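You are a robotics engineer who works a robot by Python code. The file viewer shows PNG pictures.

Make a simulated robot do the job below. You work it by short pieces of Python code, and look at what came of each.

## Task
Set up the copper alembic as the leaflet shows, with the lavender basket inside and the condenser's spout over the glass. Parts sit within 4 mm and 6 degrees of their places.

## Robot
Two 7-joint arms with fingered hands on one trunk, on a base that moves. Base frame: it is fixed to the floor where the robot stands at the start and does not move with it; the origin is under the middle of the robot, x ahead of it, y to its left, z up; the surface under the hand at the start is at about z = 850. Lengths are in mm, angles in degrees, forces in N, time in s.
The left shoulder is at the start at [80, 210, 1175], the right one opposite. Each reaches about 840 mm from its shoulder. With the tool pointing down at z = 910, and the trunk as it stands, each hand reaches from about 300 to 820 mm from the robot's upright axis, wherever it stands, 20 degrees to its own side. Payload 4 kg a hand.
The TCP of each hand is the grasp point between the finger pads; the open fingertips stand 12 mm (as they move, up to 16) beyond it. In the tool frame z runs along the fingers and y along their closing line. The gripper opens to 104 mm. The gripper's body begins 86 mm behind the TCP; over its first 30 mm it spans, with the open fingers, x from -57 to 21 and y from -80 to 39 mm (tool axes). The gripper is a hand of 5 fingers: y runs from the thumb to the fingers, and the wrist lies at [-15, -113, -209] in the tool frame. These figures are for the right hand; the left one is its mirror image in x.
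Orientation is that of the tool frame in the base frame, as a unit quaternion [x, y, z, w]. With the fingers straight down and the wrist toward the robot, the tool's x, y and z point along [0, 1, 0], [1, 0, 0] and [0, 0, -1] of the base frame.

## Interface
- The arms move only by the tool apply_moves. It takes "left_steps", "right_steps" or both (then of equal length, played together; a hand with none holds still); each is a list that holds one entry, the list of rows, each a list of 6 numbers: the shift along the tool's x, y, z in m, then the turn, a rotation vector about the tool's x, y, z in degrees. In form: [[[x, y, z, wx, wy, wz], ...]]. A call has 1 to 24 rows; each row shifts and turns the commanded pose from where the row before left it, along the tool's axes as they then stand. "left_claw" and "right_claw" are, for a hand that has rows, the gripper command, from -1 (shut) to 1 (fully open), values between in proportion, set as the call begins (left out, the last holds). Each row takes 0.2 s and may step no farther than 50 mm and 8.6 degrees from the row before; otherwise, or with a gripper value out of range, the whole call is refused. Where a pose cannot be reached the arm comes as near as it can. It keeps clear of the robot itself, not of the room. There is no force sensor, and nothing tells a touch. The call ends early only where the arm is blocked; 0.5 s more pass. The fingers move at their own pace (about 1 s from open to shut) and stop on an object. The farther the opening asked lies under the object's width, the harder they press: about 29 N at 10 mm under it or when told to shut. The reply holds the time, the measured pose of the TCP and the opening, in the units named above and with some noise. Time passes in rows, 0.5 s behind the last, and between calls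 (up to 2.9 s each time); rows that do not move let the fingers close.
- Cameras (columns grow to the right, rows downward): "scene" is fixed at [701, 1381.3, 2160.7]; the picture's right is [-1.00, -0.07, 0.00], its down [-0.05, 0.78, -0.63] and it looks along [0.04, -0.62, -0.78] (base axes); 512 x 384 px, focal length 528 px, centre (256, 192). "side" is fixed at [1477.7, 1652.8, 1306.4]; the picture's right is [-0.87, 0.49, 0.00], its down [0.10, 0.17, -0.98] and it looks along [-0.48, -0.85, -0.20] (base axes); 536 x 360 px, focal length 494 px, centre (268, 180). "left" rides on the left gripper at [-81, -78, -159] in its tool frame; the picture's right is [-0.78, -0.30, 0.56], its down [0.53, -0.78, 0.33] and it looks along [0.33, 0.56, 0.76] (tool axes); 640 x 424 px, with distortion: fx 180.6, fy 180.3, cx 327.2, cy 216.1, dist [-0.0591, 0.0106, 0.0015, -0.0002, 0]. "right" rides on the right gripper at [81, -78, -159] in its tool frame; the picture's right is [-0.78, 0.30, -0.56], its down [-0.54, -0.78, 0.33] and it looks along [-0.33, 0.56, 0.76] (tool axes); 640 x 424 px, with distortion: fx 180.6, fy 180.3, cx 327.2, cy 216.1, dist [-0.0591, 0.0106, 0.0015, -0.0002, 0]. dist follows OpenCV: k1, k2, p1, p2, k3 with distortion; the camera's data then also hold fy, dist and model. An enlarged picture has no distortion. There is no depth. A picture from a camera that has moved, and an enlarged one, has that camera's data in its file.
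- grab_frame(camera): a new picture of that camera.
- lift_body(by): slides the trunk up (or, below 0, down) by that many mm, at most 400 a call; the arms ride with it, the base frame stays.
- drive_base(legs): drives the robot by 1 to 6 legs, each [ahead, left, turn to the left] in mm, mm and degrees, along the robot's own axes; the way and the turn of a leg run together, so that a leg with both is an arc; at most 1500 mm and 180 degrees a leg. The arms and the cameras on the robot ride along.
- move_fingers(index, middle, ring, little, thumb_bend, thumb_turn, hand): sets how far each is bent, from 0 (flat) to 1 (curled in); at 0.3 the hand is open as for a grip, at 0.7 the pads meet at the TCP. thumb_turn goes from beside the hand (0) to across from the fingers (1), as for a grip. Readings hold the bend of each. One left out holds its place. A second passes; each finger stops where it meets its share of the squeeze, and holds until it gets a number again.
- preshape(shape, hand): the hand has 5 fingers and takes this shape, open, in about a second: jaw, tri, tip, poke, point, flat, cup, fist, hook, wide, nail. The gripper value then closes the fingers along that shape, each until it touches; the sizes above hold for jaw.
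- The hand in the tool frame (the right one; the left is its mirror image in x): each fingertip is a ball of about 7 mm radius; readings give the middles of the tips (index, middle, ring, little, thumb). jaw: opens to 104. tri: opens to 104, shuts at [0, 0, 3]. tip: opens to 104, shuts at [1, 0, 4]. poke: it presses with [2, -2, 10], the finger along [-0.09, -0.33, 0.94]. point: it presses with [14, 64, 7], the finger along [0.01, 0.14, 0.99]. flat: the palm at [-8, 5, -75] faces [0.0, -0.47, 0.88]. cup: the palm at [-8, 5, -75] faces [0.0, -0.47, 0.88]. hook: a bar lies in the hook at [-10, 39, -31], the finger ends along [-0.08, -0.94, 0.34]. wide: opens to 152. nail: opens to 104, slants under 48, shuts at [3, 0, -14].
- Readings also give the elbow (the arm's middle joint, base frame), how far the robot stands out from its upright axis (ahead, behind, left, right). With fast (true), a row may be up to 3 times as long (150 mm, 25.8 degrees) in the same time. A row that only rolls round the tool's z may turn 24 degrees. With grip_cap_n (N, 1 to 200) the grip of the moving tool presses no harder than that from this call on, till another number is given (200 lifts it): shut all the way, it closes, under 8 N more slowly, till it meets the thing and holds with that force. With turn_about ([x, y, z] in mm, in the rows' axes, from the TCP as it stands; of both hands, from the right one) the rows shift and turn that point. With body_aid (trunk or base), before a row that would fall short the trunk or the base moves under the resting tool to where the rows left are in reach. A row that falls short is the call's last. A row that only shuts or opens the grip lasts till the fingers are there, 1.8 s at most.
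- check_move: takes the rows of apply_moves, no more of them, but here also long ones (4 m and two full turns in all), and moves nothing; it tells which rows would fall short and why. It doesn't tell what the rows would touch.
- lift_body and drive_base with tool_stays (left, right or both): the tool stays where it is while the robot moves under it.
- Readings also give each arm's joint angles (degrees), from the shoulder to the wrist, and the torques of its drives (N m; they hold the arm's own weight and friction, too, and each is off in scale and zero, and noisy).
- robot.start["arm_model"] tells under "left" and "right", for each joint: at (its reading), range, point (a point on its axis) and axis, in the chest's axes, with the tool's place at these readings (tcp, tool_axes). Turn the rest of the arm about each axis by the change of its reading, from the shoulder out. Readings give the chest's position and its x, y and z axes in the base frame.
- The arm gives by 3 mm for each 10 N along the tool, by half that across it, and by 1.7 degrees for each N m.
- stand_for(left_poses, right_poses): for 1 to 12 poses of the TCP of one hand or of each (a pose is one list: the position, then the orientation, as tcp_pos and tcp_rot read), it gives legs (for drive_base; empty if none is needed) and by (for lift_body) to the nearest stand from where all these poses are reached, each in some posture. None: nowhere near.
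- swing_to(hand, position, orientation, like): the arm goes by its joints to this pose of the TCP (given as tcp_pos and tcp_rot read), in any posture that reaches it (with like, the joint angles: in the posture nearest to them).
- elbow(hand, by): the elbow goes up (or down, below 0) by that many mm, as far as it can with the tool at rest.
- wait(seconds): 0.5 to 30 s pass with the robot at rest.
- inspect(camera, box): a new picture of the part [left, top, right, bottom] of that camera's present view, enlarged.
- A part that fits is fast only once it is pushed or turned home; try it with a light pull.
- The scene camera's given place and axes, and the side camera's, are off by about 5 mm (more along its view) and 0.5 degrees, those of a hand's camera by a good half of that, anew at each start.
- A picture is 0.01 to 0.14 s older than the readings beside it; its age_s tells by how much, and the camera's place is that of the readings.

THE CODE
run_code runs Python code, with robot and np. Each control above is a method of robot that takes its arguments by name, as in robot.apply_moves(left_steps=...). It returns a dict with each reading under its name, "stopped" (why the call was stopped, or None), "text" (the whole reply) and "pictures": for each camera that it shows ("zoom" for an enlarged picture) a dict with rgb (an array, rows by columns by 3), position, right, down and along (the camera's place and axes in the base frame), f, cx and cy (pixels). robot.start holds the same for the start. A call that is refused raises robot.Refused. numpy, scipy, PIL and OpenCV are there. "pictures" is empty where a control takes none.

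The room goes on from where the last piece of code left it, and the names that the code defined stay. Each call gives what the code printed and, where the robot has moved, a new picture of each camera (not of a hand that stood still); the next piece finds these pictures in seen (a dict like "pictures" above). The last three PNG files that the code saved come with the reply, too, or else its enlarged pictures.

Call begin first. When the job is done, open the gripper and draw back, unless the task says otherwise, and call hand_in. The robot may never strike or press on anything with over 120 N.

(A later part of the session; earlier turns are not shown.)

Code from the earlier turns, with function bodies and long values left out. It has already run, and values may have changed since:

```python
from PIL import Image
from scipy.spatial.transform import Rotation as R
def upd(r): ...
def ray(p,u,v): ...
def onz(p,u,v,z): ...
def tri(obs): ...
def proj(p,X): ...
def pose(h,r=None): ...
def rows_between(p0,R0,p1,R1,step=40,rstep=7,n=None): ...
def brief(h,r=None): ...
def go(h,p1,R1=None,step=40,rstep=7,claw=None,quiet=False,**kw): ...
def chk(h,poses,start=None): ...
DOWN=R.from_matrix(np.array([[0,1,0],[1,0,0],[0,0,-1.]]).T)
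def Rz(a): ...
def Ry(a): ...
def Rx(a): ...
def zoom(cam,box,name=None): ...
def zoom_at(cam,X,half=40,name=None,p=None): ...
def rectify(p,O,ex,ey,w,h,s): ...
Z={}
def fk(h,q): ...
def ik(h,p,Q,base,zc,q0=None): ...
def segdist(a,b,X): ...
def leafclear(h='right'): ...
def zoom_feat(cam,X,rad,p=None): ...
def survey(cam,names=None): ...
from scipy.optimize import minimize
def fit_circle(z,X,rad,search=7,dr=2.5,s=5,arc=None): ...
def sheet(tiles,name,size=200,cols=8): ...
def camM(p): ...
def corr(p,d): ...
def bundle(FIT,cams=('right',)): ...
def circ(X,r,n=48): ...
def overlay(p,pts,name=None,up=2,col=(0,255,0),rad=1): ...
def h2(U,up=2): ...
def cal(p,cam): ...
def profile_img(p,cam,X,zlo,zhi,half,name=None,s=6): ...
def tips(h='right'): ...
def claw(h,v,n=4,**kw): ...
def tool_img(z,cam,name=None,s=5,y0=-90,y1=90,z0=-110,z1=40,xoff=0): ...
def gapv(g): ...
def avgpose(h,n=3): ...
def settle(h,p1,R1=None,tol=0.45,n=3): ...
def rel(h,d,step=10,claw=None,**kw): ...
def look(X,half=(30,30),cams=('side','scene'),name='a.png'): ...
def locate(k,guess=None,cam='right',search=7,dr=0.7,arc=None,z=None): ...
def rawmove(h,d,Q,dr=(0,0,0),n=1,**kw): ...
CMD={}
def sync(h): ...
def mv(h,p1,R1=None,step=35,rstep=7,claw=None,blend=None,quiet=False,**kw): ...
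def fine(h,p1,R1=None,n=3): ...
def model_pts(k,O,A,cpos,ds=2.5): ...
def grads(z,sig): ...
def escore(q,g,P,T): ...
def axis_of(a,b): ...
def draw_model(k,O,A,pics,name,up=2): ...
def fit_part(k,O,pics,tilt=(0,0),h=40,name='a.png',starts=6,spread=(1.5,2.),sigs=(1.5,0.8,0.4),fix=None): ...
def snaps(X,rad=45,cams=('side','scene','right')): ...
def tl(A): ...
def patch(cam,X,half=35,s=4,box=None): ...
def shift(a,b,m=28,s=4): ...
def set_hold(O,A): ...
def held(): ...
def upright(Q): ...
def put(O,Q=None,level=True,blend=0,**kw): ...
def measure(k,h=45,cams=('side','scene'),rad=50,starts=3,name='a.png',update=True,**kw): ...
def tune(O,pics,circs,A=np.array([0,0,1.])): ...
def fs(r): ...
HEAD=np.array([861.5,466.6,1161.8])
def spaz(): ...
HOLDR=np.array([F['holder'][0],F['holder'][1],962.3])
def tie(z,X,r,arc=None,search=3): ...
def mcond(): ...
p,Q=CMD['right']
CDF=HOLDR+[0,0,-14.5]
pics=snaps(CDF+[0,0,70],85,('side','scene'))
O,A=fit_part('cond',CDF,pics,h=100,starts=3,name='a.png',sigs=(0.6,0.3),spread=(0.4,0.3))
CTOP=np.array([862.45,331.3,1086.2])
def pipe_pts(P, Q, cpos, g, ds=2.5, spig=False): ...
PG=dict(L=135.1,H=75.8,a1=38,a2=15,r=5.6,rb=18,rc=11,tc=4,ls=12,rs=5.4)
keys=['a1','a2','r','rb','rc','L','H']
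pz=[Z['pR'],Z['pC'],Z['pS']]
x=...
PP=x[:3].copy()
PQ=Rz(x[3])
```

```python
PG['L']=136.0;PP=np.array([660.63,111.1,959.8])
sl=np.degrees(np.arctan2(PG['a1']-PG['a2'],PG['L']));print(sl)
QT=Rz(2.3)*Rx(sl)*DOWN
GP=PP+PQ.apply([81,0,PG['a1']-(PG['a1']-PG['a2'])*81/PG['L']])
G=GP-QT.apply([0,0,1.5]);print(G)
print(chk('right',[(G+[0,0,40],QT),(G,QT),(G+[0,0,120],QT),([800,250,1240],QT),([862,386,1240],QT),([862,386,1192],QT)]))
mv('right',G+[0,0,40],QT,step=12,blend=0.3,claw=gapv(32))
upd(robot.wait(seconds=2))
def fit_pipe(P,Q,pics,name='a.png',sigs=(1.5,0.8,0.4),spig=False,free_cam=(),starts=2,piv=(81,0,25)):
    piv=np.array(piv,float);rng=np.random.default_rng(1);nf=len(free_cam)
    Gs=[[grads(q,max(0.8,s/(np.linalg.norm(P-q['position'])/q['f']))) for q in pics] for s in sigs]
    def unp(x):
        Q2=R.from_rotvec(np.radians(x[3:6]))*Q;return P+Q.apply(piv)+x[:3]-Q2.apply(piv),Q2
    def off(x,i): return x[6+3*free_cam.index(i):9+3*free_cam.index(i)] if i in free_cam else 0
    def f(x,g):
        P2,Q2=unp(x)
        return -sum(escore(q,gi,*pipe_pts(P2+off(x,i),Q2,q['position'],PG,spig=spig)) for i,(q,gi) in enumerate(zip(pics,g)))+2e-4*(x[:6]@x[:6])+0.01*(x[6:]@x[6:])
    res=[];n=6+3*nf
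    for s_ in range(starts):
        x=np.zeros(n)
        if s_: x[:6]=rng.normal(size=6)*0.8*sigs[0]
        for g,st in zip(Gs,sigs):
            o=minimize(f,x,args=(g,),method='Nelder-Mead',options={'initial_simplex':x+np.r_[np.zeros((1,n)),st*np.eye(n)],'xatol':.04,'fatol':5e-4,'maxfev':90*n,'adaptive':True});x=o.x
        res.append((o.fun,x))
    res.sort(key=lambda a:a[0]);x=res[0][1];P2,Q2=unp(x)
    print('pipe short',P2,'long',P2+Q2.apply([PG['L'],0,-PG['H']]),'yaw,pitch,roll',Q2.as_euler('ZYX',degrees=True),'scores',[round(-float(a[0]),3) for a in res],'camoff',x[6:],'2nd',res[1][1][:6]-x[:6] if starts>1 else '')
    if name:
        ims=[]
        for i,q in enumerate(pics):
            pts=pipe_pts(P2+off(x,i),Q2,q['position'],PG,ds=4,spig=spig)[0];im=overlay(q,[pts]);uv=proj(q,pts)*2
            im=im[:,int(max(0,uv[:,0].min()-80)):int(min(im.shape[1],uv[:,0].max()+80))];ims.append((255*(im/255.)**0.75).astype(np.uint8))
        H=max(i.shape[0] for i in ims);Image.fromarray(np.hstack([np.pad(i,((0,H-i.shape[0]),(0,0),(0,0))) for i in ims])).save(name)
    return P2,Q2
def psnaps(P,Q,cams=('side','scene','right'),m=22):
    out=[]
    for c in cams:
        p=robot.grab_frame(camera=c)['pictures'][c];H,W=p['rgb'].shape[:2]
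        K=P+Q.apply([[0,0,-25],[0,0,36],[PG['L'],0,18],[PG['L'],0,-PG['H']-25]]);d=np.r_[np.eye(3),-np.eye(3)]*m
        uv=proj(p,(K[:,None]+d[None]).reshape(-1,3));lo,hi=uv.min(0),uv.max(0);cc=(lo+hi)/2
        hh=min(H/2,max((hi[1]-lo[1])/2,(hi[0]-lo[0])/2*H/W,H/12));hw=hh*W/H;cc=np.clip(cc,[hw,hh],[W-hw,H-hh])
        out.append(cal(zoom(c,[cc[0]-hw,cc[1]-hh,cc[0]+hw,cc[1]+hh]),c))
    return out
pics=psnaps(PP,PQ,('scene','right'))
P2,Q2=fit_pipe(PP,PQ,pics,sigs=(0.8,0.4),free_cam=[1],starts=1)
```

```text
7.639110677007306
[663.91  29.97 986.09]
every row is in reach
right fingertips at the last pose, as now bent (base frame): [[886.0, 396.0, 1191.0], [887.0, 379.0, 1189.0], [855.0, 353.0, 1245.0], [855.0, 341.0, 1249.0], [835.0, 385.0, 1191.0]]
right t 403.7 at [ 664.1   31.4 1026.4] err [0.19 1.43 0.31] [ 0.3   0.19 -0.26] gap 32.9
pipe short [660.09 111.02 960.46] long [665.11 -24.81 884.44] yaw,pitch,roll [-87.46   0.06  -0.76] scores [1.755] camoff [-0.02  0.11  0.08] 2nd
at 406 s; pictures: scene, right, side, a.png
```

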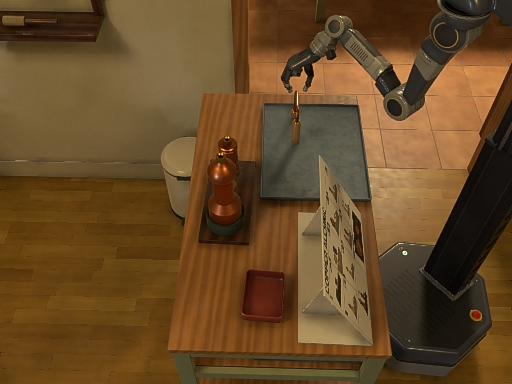

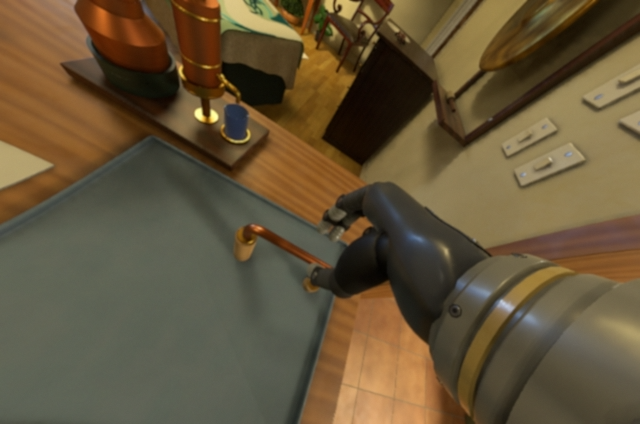

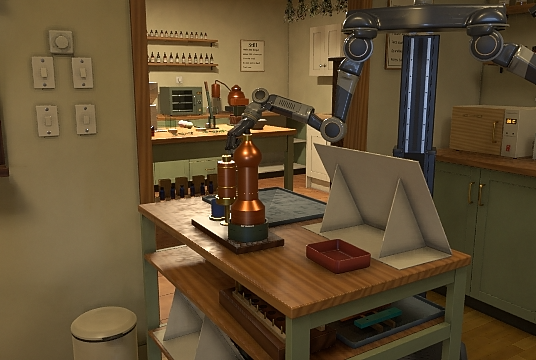

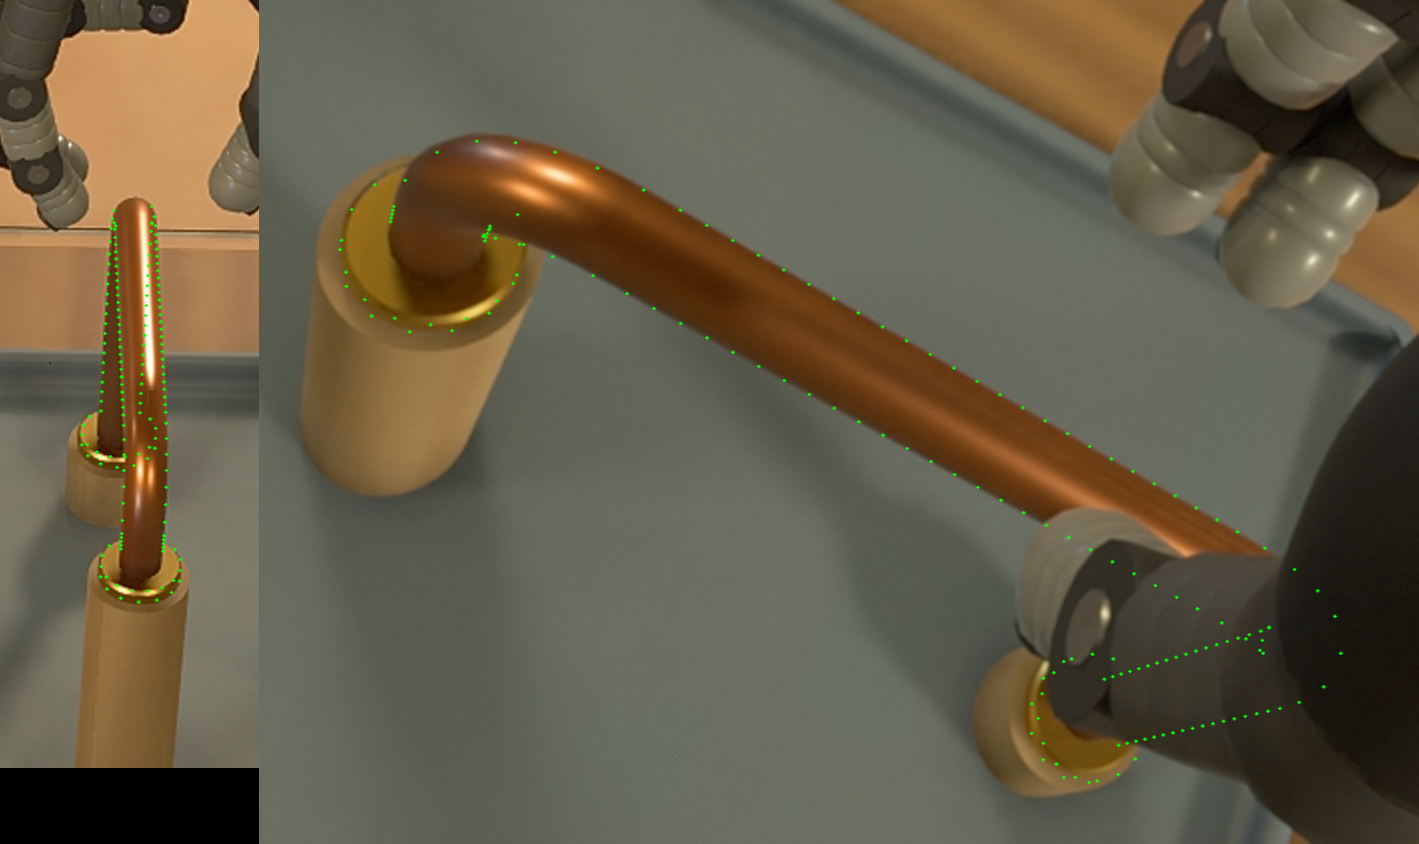

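```python
mv('right',G+[0,0,20],QT,step=8,blend=0.3)
mv('right',G+[0,0,8],QT,step=6,blend=0.25)
mv('right',G+[0,0,3],QT,step=4,blend=0.2)
mv('right',G,QT,step=3,blend=0.2)
claw('right',gapv(18),n=3,grip_cap_n=14);tips()
z=zoom('right',[285,205,365,285],'b.png')
zs=look(G,half=(30,32))
```

```text
right t 406.6 at [ 664.3   30.4 1007.8] err [0.39 0.43 1.71] [ 0.06  0.1  -0.1 ] gap 32.9
right t 407.5 at [665.   30.  994.3] err [1.09 0.03 0.21] [ 0.06  0.1  -0.1 ] gap 32.9
right t 408.2 at [665.3  30.4 988.9] err [ 1.39  0.43 -0.19] [ 0.06  0.1  -0.1 ] gap 32.9
right t 408.9 at [663.4  30.8 986.6] err [-0.51  0.83  0.51] [ 0.06  0.1  -0.1 ] gap 32.9
gap 17.2 bend [0.63, 0.63, 0.95, 0.96, 0.64, 1.0] tips [[8.0, 16.0, 4.7], [-9.4, 15.4, 4.7], [-24.4, -6.7, -55.2], [-36.4, -8.0, -62.3], [-0.2, -17.1, 3.1]]
at 410 s; pictures: scene, right, side, b.png, a.png
```

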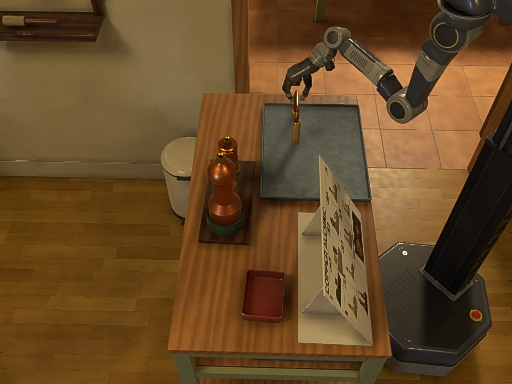

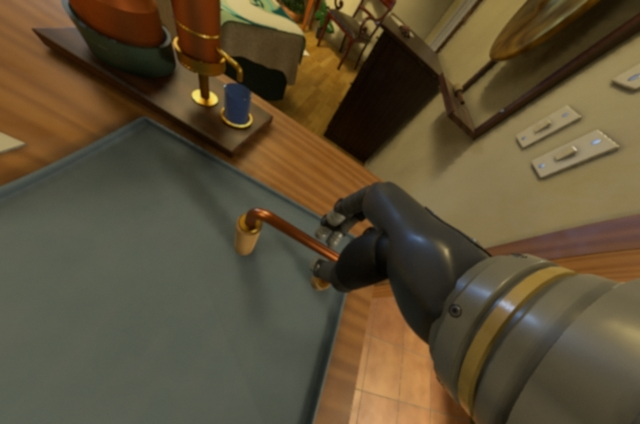

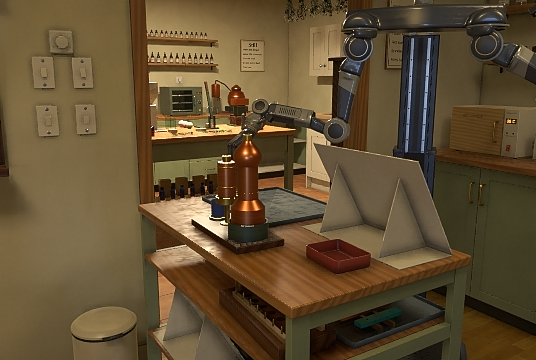

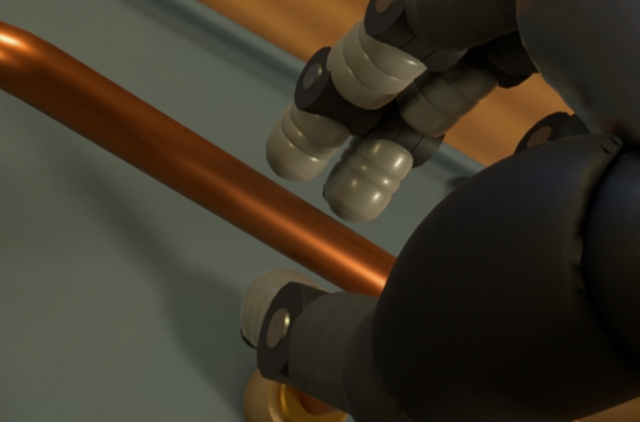

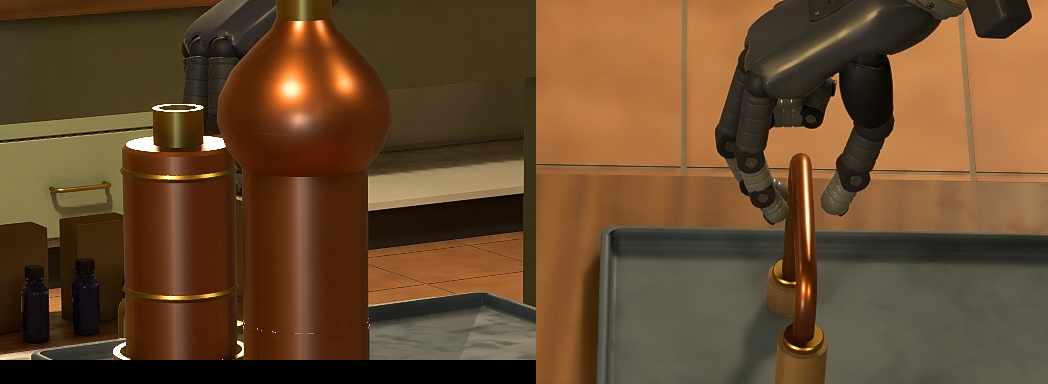

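```python
G=G+[1.0,0,-0.3]
mv('right',G,QT,step=3,blend=0)
claw('right',-1,n=7,grip_cap_n=14);tips();brief('right')
PH={}
def pset(P,Q):
    p,Qt=CMD['right'];PH['P']=Qt.inv().apply(P-p);PH['Q']=Qt.inv()*Q;print('rod in tool',PH['P']+PH['Q'].apply([81,0,24.8]))
def pheld():
    p,Qt=CMD['right'];return p+Qt.apply(PH['P']),Qt*PH['Q']
pset(PP,PQ)
z=zoom('right',[285,205,365,285],'b.png')
mv('right',G+[0,0,7],QT,step=2,blend=0);tips()
upd(robot.wait(seconds=0.5))
P,Q=pheld();pics=psnaps(P,Q,('scene','right'))
P2,Q2=fit_pipe(P,Q,pics,sigs=(1.2,0.6,0.4),free_cam=[1],starts=1)
```

```text
right t 410.8 at [664.1  29.9 986.7] err [-0.81 -0.07  0.91] [ 0.06  0.1  -0.1 ] gap 17.3
gap 7.6 bend [0.68, 0.68, 1.0, 1.0, 0.67, 1.0] tips [[8.1, 9.6, 3.0], [-8.3, 10.3, 3.5], [-25.1, -6.3, -64.0], [-36.5, -6.6, -68.9], [0.0, -12.5, 2.5]]
right t 412.7 pos [664.2  29.9 986.7] rot [0.692, 0.719, 0.046, -0.049] gap 7.6 stopped None J [82.4, 16.8, 5.6, 82.8, 30.2, -79.1, -45.4]
rod in tool [ 0.08 -1.    1.21]
right t 413.9 at [665.5  29.6 993.9] err [ 0.59 -0.37  1.11] [ 0.06  0.1  -0.1 ] gap 7.2
gap 7.2 bend [0.67, 0.68, 1.0, 1.0, 0.67, 1.0] tips [[8.9, 10.2, 4.1], [-8.3, 10.3, 3.5], [-24.7, -4.8, -64.8], [-37.3, -5.2, -70.9], [-0.5, -11.7, 2.5]]
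pipe short [660.32 110.3  966.64] long [666.47 -26.14 891.79] yaw,pitch,roll [-87.34  -0.44  -0.14] scores [1.573] camoff [ 0.34  0.13 -0.5 ] 2nd
at 414 s; pictures: scene, right, side, b.png, a.png
```

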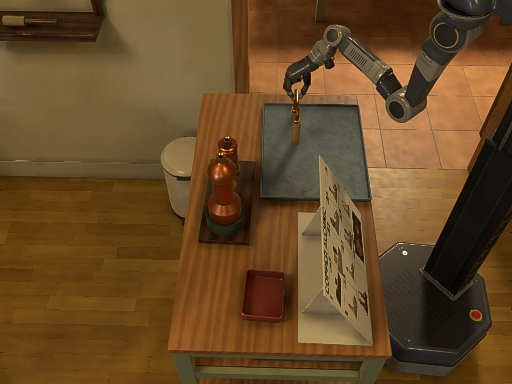

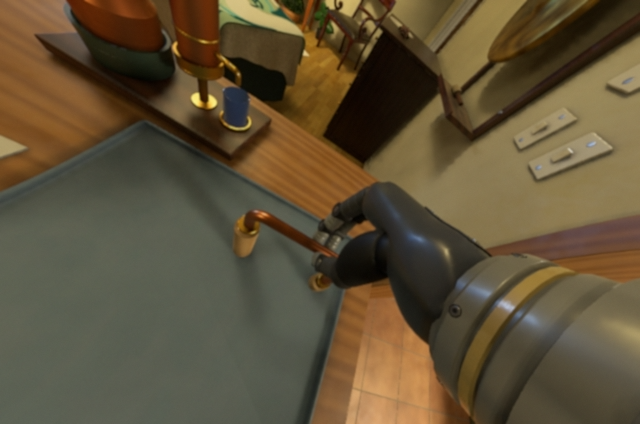

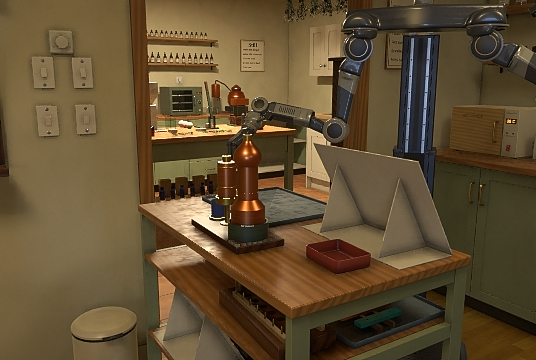

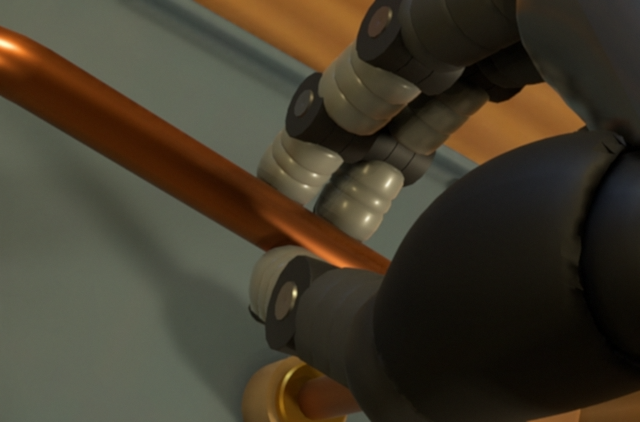

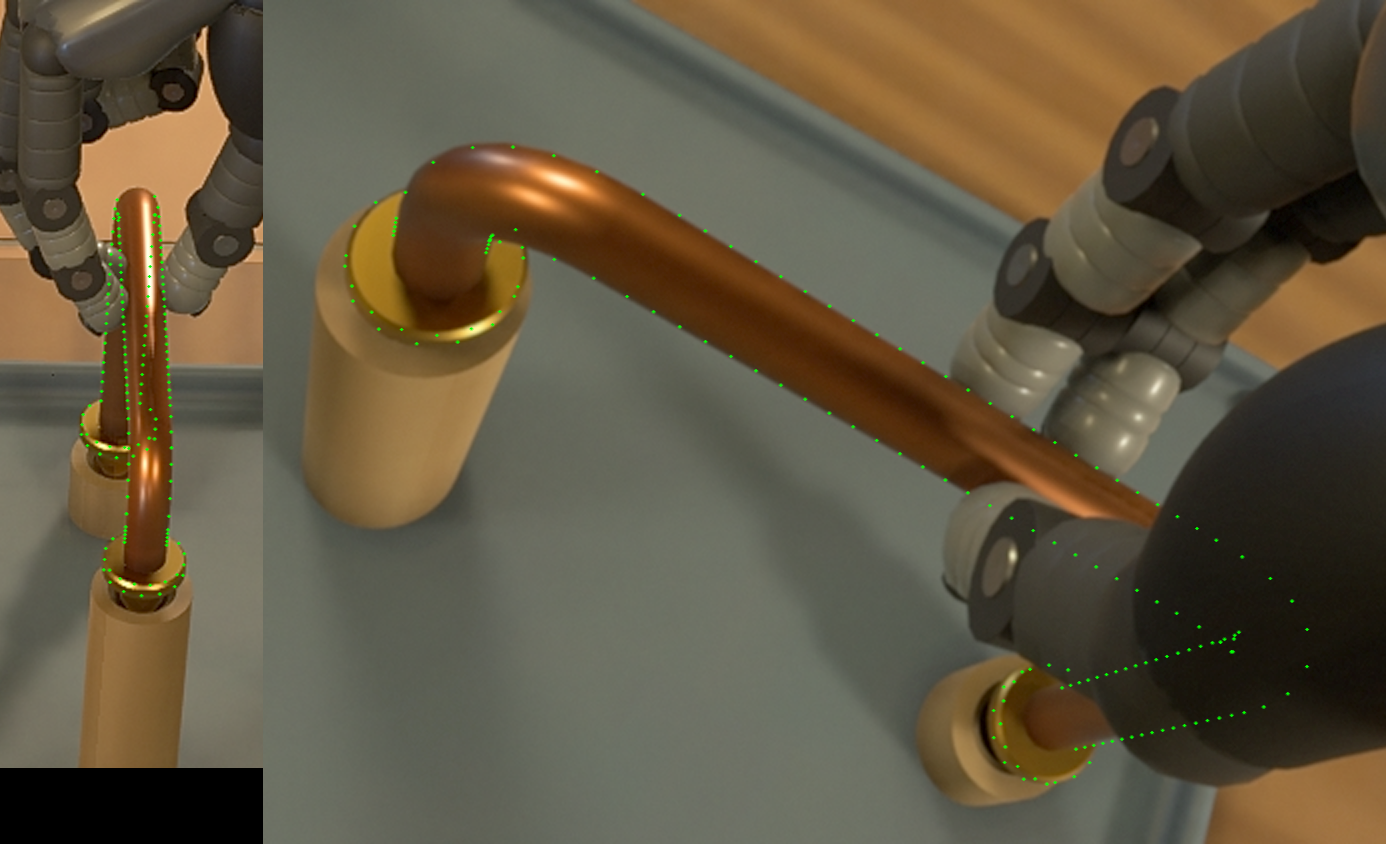

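```python
mv('right',G+[0,0,30],QT,step=3,blend=0);tips()
mv('right',G+[0,0,45],QT,step=8,blend=0.1)
mv('right',[590,90,1050],QT,step=12,blend=0.2);tips()
upd(robot.wait(seconds=1))
P,Q=pheld();print(P,Q.as_euler('ZYX',degrees=True));pics=psnaps(P,Q)
P2,Q2=fit_pipe(P,Q,pics,sigs=(2.5,1.2,0.6,0.4),free_cam=[2],starts=2,spig=True)
Image.fromarray(pics[0]['rgb']).resize((1072,720),Image.BICUBIC).save('b.png')
```

```text
right t 416.5 at [ 665.9   28.9 1014.9] err [ 0.99 -1.07 -0.89] [-0.01 -0.32  0.03] gap 7.2
gap 7.2 bend [0.67, 0.68, 1.0, 1.0, 0.67, 1.0] tips [[8.9, 10.2, 4.1], [-8.3, 10.3, 3.5], [-24.7, -4.8, -64.8], [-37.3, -5.2, -70.9], [-0.5, -11.7, 2.5]]
right t 417.3 at [ 664.9   30.  1029.3] err [-0.01  0.03 -1.49] [-0.01 -0.32  0.03] gap 7.2
right t 419.6 at [ 590.2   90.2 1050.9] err [0.2 0.2 0.9] [-0.01 -0.32  0.03] gap 7.2
gap 7.2 bend [0.67, 0.67, 1.0, 1.0, 0.66, 1.0] tips [[8.9, 10.2, 4.1], [-9.2, 9.5, 4.1], [-24.7, -3.9, -64.9], [-37.3, -5.2, -70.9], [0.0, -10.9, 2.6]]
[ 585.78  171.17 1024.19] [-87.68  -0.     0.06]
pipe short [ 584.25  171.16 1022.78] long [589.11  35.83 945.86] yaw,pitch,roll [-87.62   0.43  -0.57] scores [2.409, 2.395] camoff [ 0.71  0.46 -0.48] 2nd [ 0.11 -0.22 -0.55  0.46  0.01  0.1 ]
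at 421 s; pictures: scene, right, side, a.png, b.png
```

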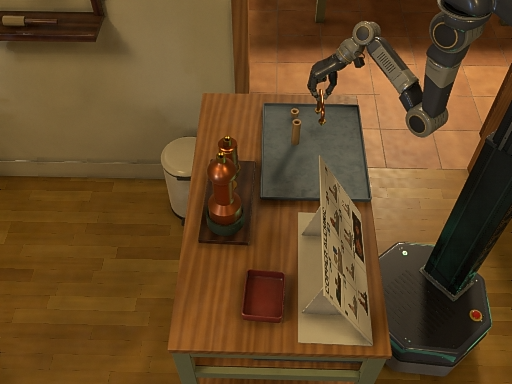

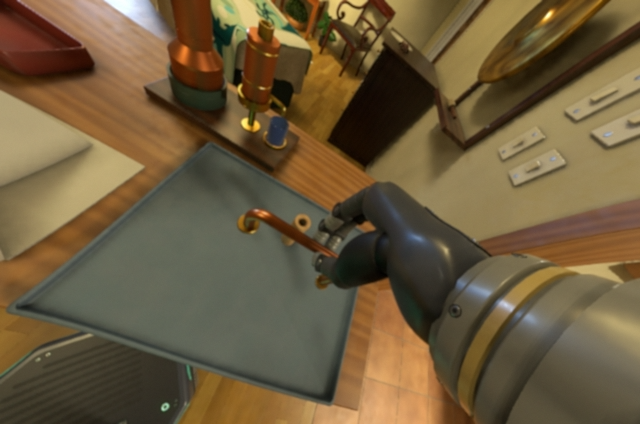

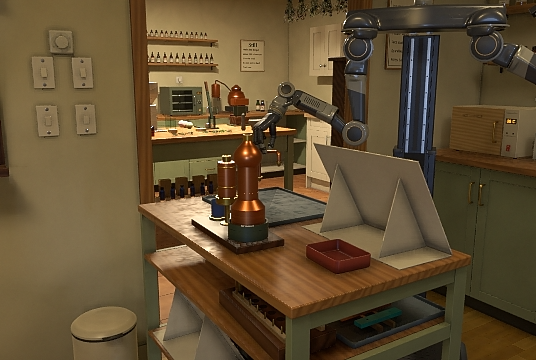

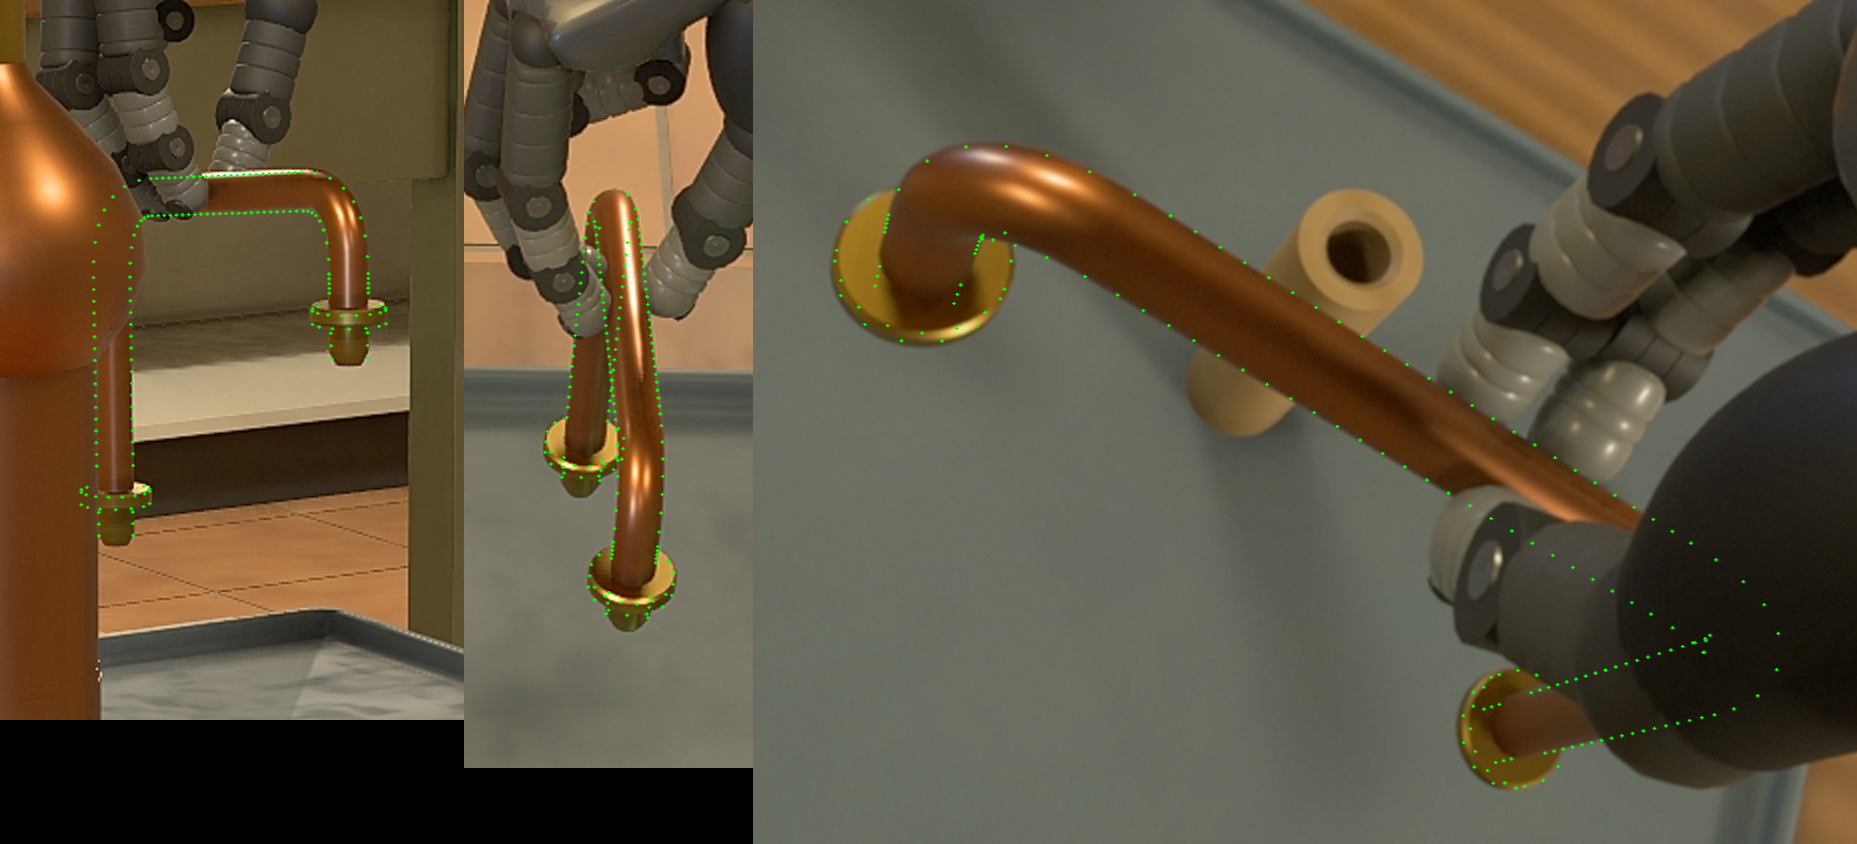

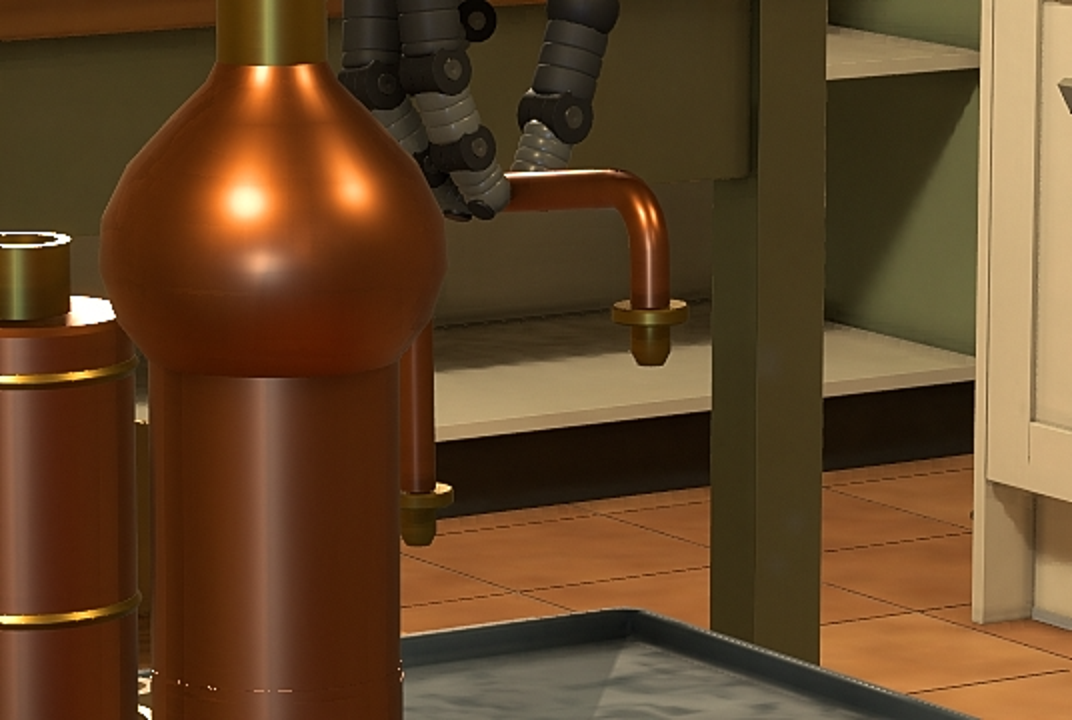

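```python
pset(P2,Q2)
TQ=Rz(np.degrees(np.arctan2(*(CTOP-HEAD)[1::-1])))
TP=(HEAD+CTOP)/2+[0,0,4]-TQ.apply([PG['L']/2,0,-PG['H']/2]);print(TP,TP+TQ.apply([PG['L'],0,-PG['H']]))
def pput(P,Q=None,blend=0,**kw):
    Qt=CMD['right'][1] if Q is None else Q*PH['Q'].inv()
    return mv('right',np.array(P,float)-Qt.apply(PH['P']),Qt,blend=blend,**kw)
pput([640,200,1110],TQ,step=15,blend=0.2);tips()
pput([760,340,1200],TQ,step=18,blend=0.2);leafclear();tips()
pput([800,466,1210],TQ,step=18,blend=0.2);leafclear()
pput(TP+[0,0,40],TQ,step=10,blend=0.2);leafclear();tips();brief('right')
def pmeas(sigs=(1.5,0.8,0.4),starts=2,update=True,name='a.png'):
    upd(robot.wait(seconds=0.8));P,Q=pheld();pics=psnaps(P,Q)
    P2,Q2=fit_pipe(P,Q,pics,sigs=sigs,free_cam=[2],starts=starts,spig=True,name=name)
    t1=P2+Q2.apply([0,0,-16]);t2=P2+Q2.apply([PG['L'],0,-PG['H']-16]);print('tips vs sockets',t1-HEAD,t2-CTOP)
    if update: pset(P2,Q2)
    return P2,Q2,pics
P2,Q2,pics=pmeas(sigs=(2,1.2,0.6,0.4))
```

```text
rod in tool [-0.32 -2.18  3.2 ]
[ 861.5   466.95 1165.95] [ 862.45  330.95 1090.05]
right t 422.7 at [ 643.4  118.5 1137.8] err [ 0.69 -0.43 -0.24] [ 0.18  0.22 -0.11] gap 6.9
gap 6.9 bend [0.68, 0.67, 1.0, 1.0, 0.66, 1.0] tips [[8.9, 10.2, 4.1], [-9.2, 9.5, 4.1], [-24.7, -3.9, -64.9], [-37.3, -5.2, -70.9], [0.0, -10.9, 2.6]]
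right t 425.6 at [ 762.3  261.  1227.3] err [-0.41  2.07 -0.74] [ 0.01 -0.27 -0.06] gap 6.9
elbow [ 479.7  188.9 1181.6] wrist [ 646.25  219.34 1430.94] forearm axis to leaflet 248 hand axis 240 cam 301
gap 6.9 bend [0.68, 0.68, 1.0, 1.0, 0.67, 1.0] tips [[8.9, 10.2, 4.1], [-9.2, 9.5, 4.1], [-24.7, -3.9, -64.9], [-37.3, -5.2, -70.9], [-0.5, -11.7, 3.3]]
right t 427.8 at [ 801.3  385.9 1237.3] err [-1.41  0.97 -0.74] [ 0.01 -0.27 -0.06] gap 6.9
elbow [ 516.7  242.2 1214.3] wrist [ 685.25  344.24 1440.94] forearm axis to leaflet 201 hand axis 236 cam 313
right t 429.6 at [ 863.5  386.6 1231.9] err [-0.71  0.72 -2.09] [-0.07  0.12  0.12] gap 7.5
elbow [ 539.9  245.6 1240.3] wrist [ 748.98  344.86 1436.4 ] forearm axis to leaflet 206 hand axis 287 cam 339
gap 7.5 bend [0.68, 0.68, 1.0, 1.0, 0.66, 1.0] tips [[8.9, 10.2, 4.1], [-7.1, 10.0, 3.7], [-24.7, -3.9, -64.9], [-37.3, -5.2, -70.9], [-0.2, -12.1, 2.6]]
right t 429.6 pos [ 863.5  386.6 1231.9] rot [0.703, 0.709, 0.047, -0.041] gap 7.5 stopped None J [38.3, 58.8, -16.3, 70.9, 8.9, -89.9, 22.9]
pipe short [ 859.54  467.44 1205.16] long [ 863.74  330.62 1130.88] yaw,pitch,roll [-88.58  -0.67   0.61] scores [2.471, 2.408] camoff [ 0.95 -0.35  0.15] 2nd [ 0.03  0.   -0.66 -0.19 -0.07 -0.06]
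tips vs sockets [-1.78  0.65 27.36] [ 1.47 -0.87 28.68]
rod in tool [ 0.41 -2.81  2.7 ]
at 430 s; pictures: scene, right, side, a.png
```

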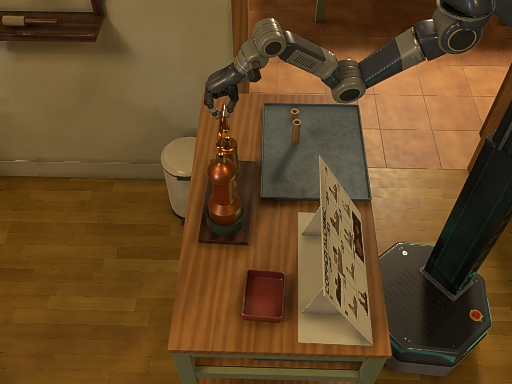

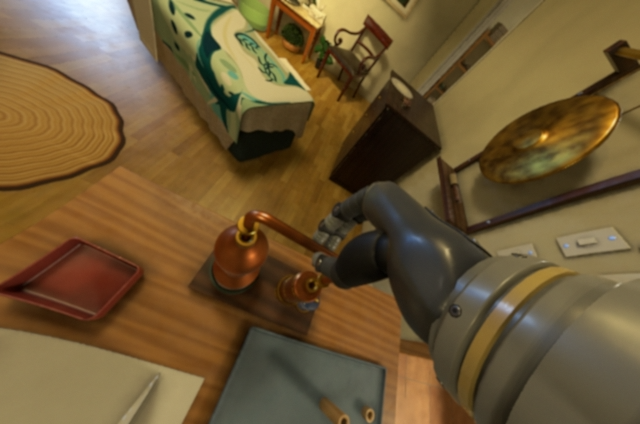

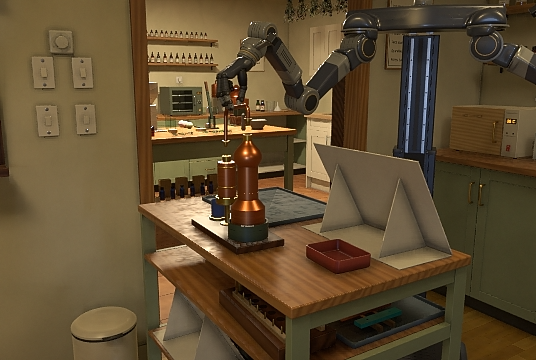

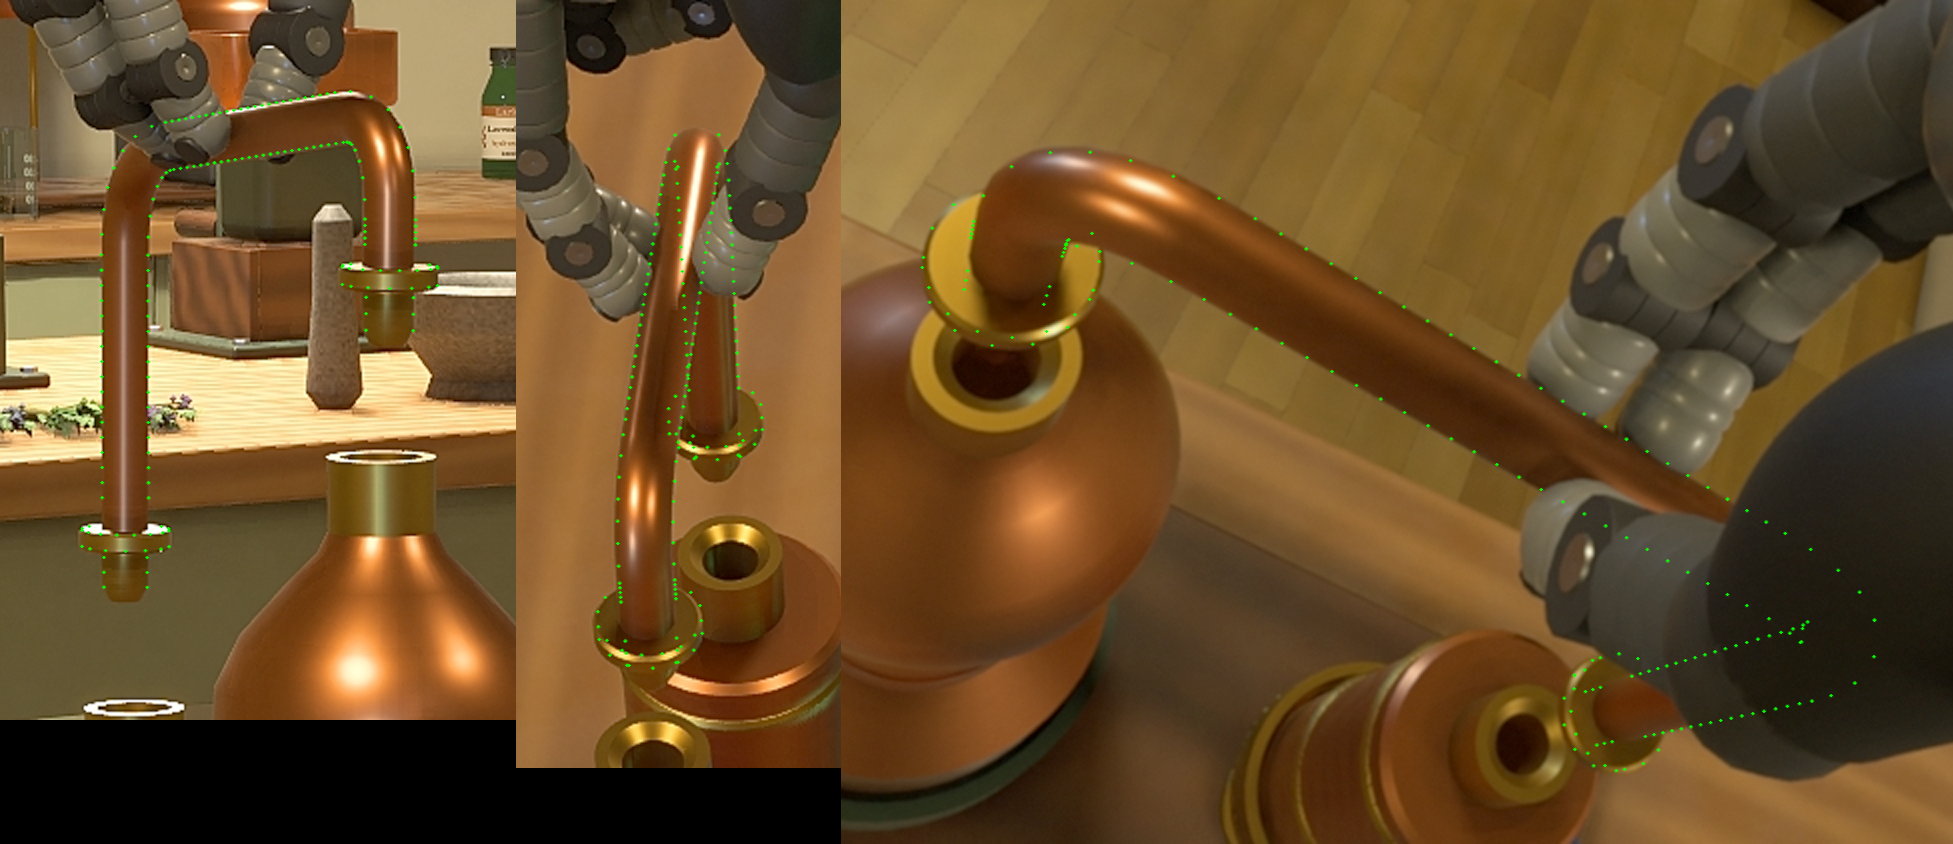

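```python
pput(TP+[0,0,28],TQ,step=5)
pput(TP+[0,0,16],step=4);tips()
P2,Q2,pics=pmeas(sigs=(1.0,0.6,0.4))
```

```text
right t 431.4 at [ 863.4  385.8 1220.1] err [-1.47  0.66 -1.27] [0.02 0.11 0.03] gap 7.5
right t 432.4 at [ 863.4  385.7 1208.6] err [-1.47  0.56 -0.77] [-0.07  0.03  0.1 ] gap 6.7
gap 6.7 bend [0.68, 0.68, 1.0, 1.0, 0.67, 1.0] tips [[8.4, 9.2, 4.4], [-7.1, 10.0, 3.7], [-24.7, -3.9, -64.9], [-37.3, -5.2, -70.9], [-0.6, -11.7, 2.9]]
pipe short [ 863.38  466.82 1181.19] long [ 859.89  330.3  1106.31] yaw,pitch,roll [-91.33  -0.43  -0.25] scores [2.565, 2.563] camoff [ 0.53 -1.11 -0.22] 2nd [ 0.04  0.09 -0.    0.04  0.05  0.05]
tips vs sockets [1.81 0.1  3.39] [-2.64 -1.11  4.12]
rod in tool [ 0.46 -3.26  2.86]
at 433 s; pictures: scene, right, side, a.png
```

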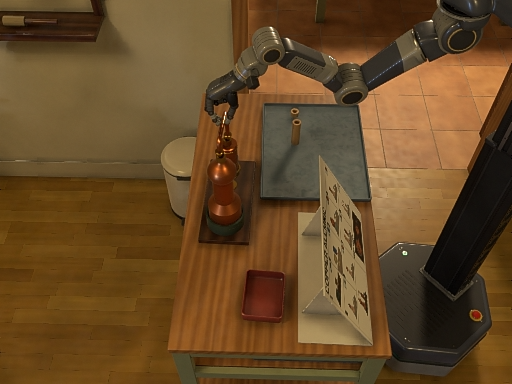

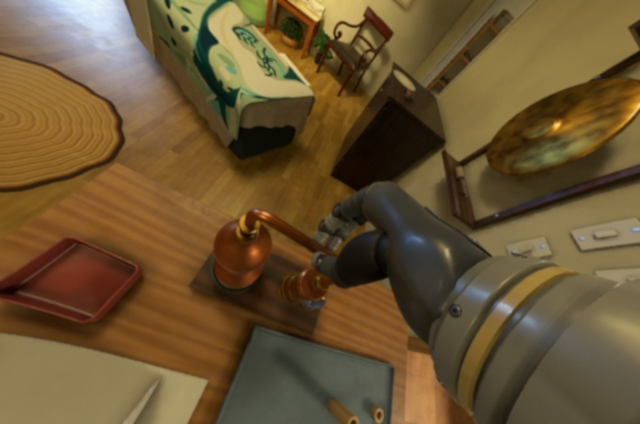

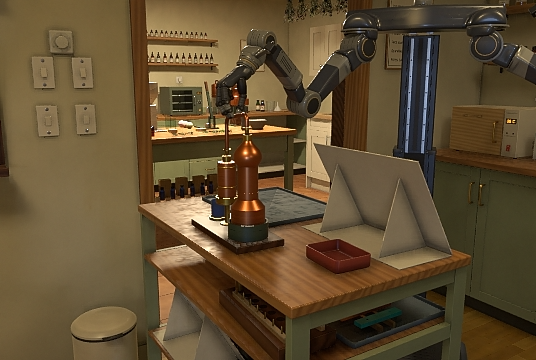

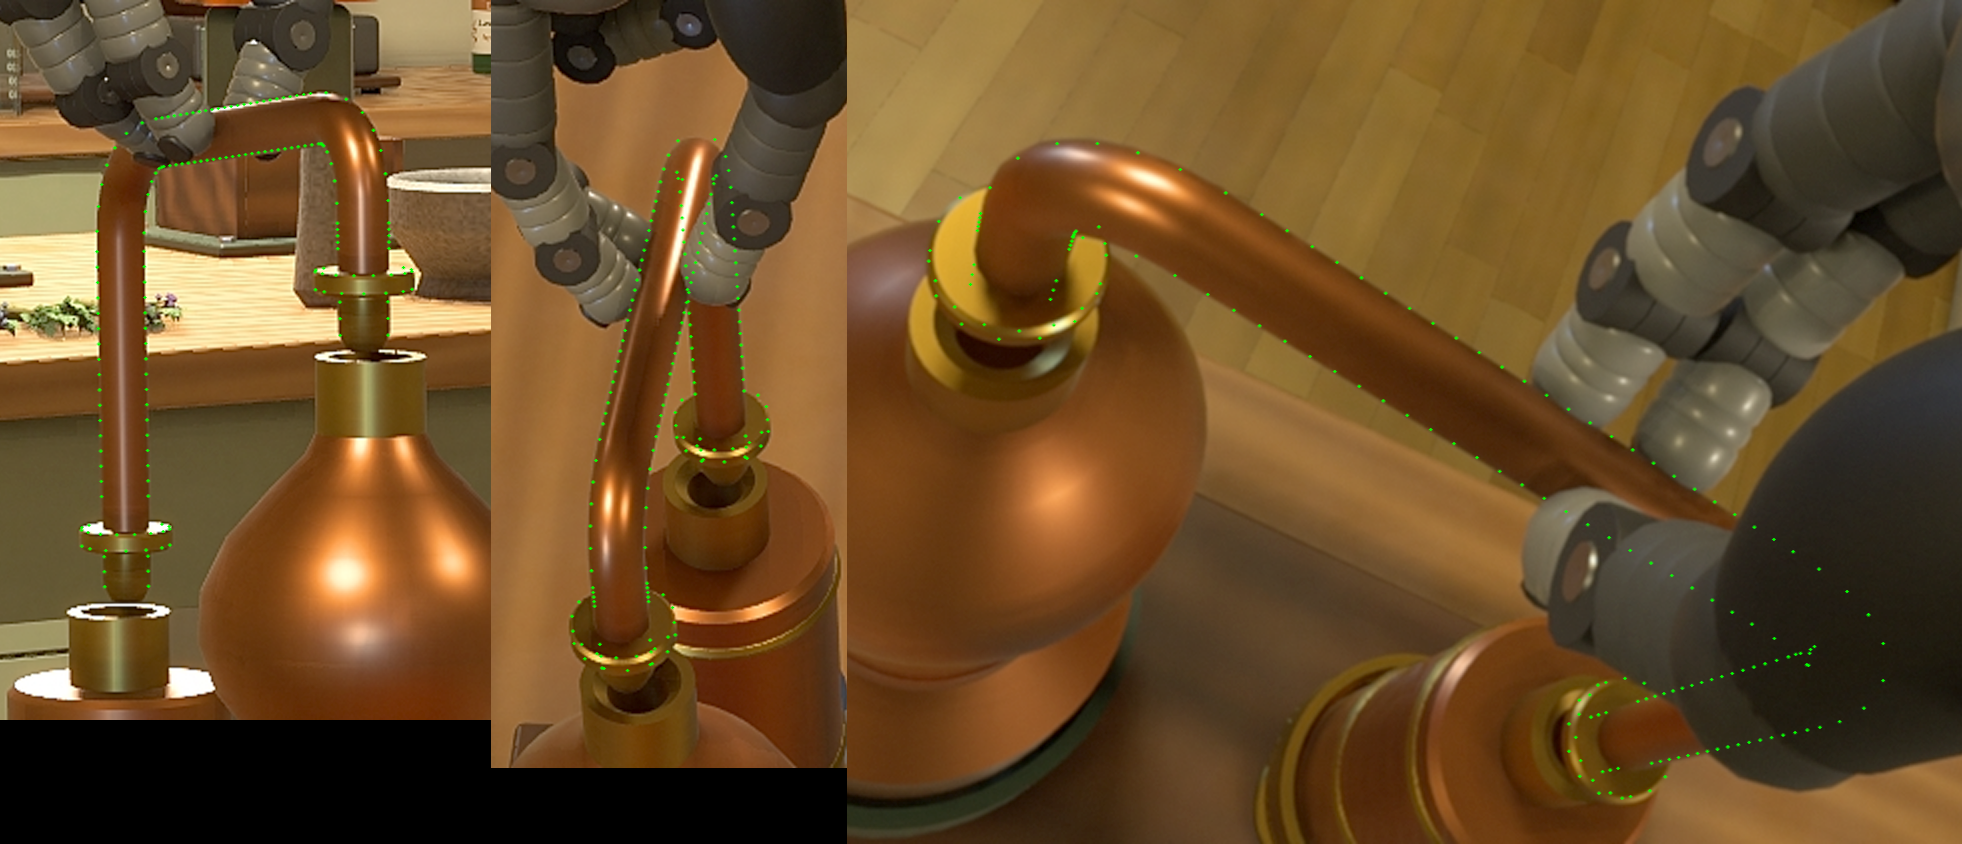

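```python
P,Q=pheld();Qh=R.from_rotvec(0.55*(TQ*Q.inv()).as_rotvec())*Q
mid=(HEAD+CTOP)/2+[0,0,4]
def Pfor(Q,dz): return mid+[0,0,dz]-Q.apply([PG['L']/2,0,-PG['H']/2])
pput(Pfor(Qh,14.5),Qh,step=1.5,rstep=0.5)
pput(Pfor(Qh,5),step=1.2);tips()
P2,Q2,pics=pmeas(sigs=(1.0,0.6,0.4),update=False)
```

```text
right t 434.0 at [ 864.6  386.1 1207.2] err [-0.68  0.78 -0.87] [ 0.19  0.28 -0.11] gap 7.0
right t 436.2 at [ 865.8  384.6 1202.4] err [ 0.52 -0.72  3.83] [ 0.19 -0.21 -0.06] gap 0.2
gap 0.2 bend [0.7, 0.7, 0.98, 0.99, 0.71, 1.0] tips [[8.8, 5.8, 3.0], [-8.0, 7.1, 4.4], [-24.3, -6.9, -59.6], [-36.5, -6.4, -66.2], [-0.2, -5.2, 1.2]]
pipe short [ 861.03  466.54 1173.01] long [ 863.07  332.76 1093.29] yaw,pitch,roll [-89.66   1.63   0.94] scores [1.815, 1.703] camoff [ 0.35 -0.3  -1.29] 2nd [-0.17  1.4   1.08 -2.47 -0.32 -0.35]
tips vs sockets [-0.21  0.4  -4.78] [ 0.88  1.92 -8.9 ]
at 437 s; pictures: scene, right, side, a.png
```

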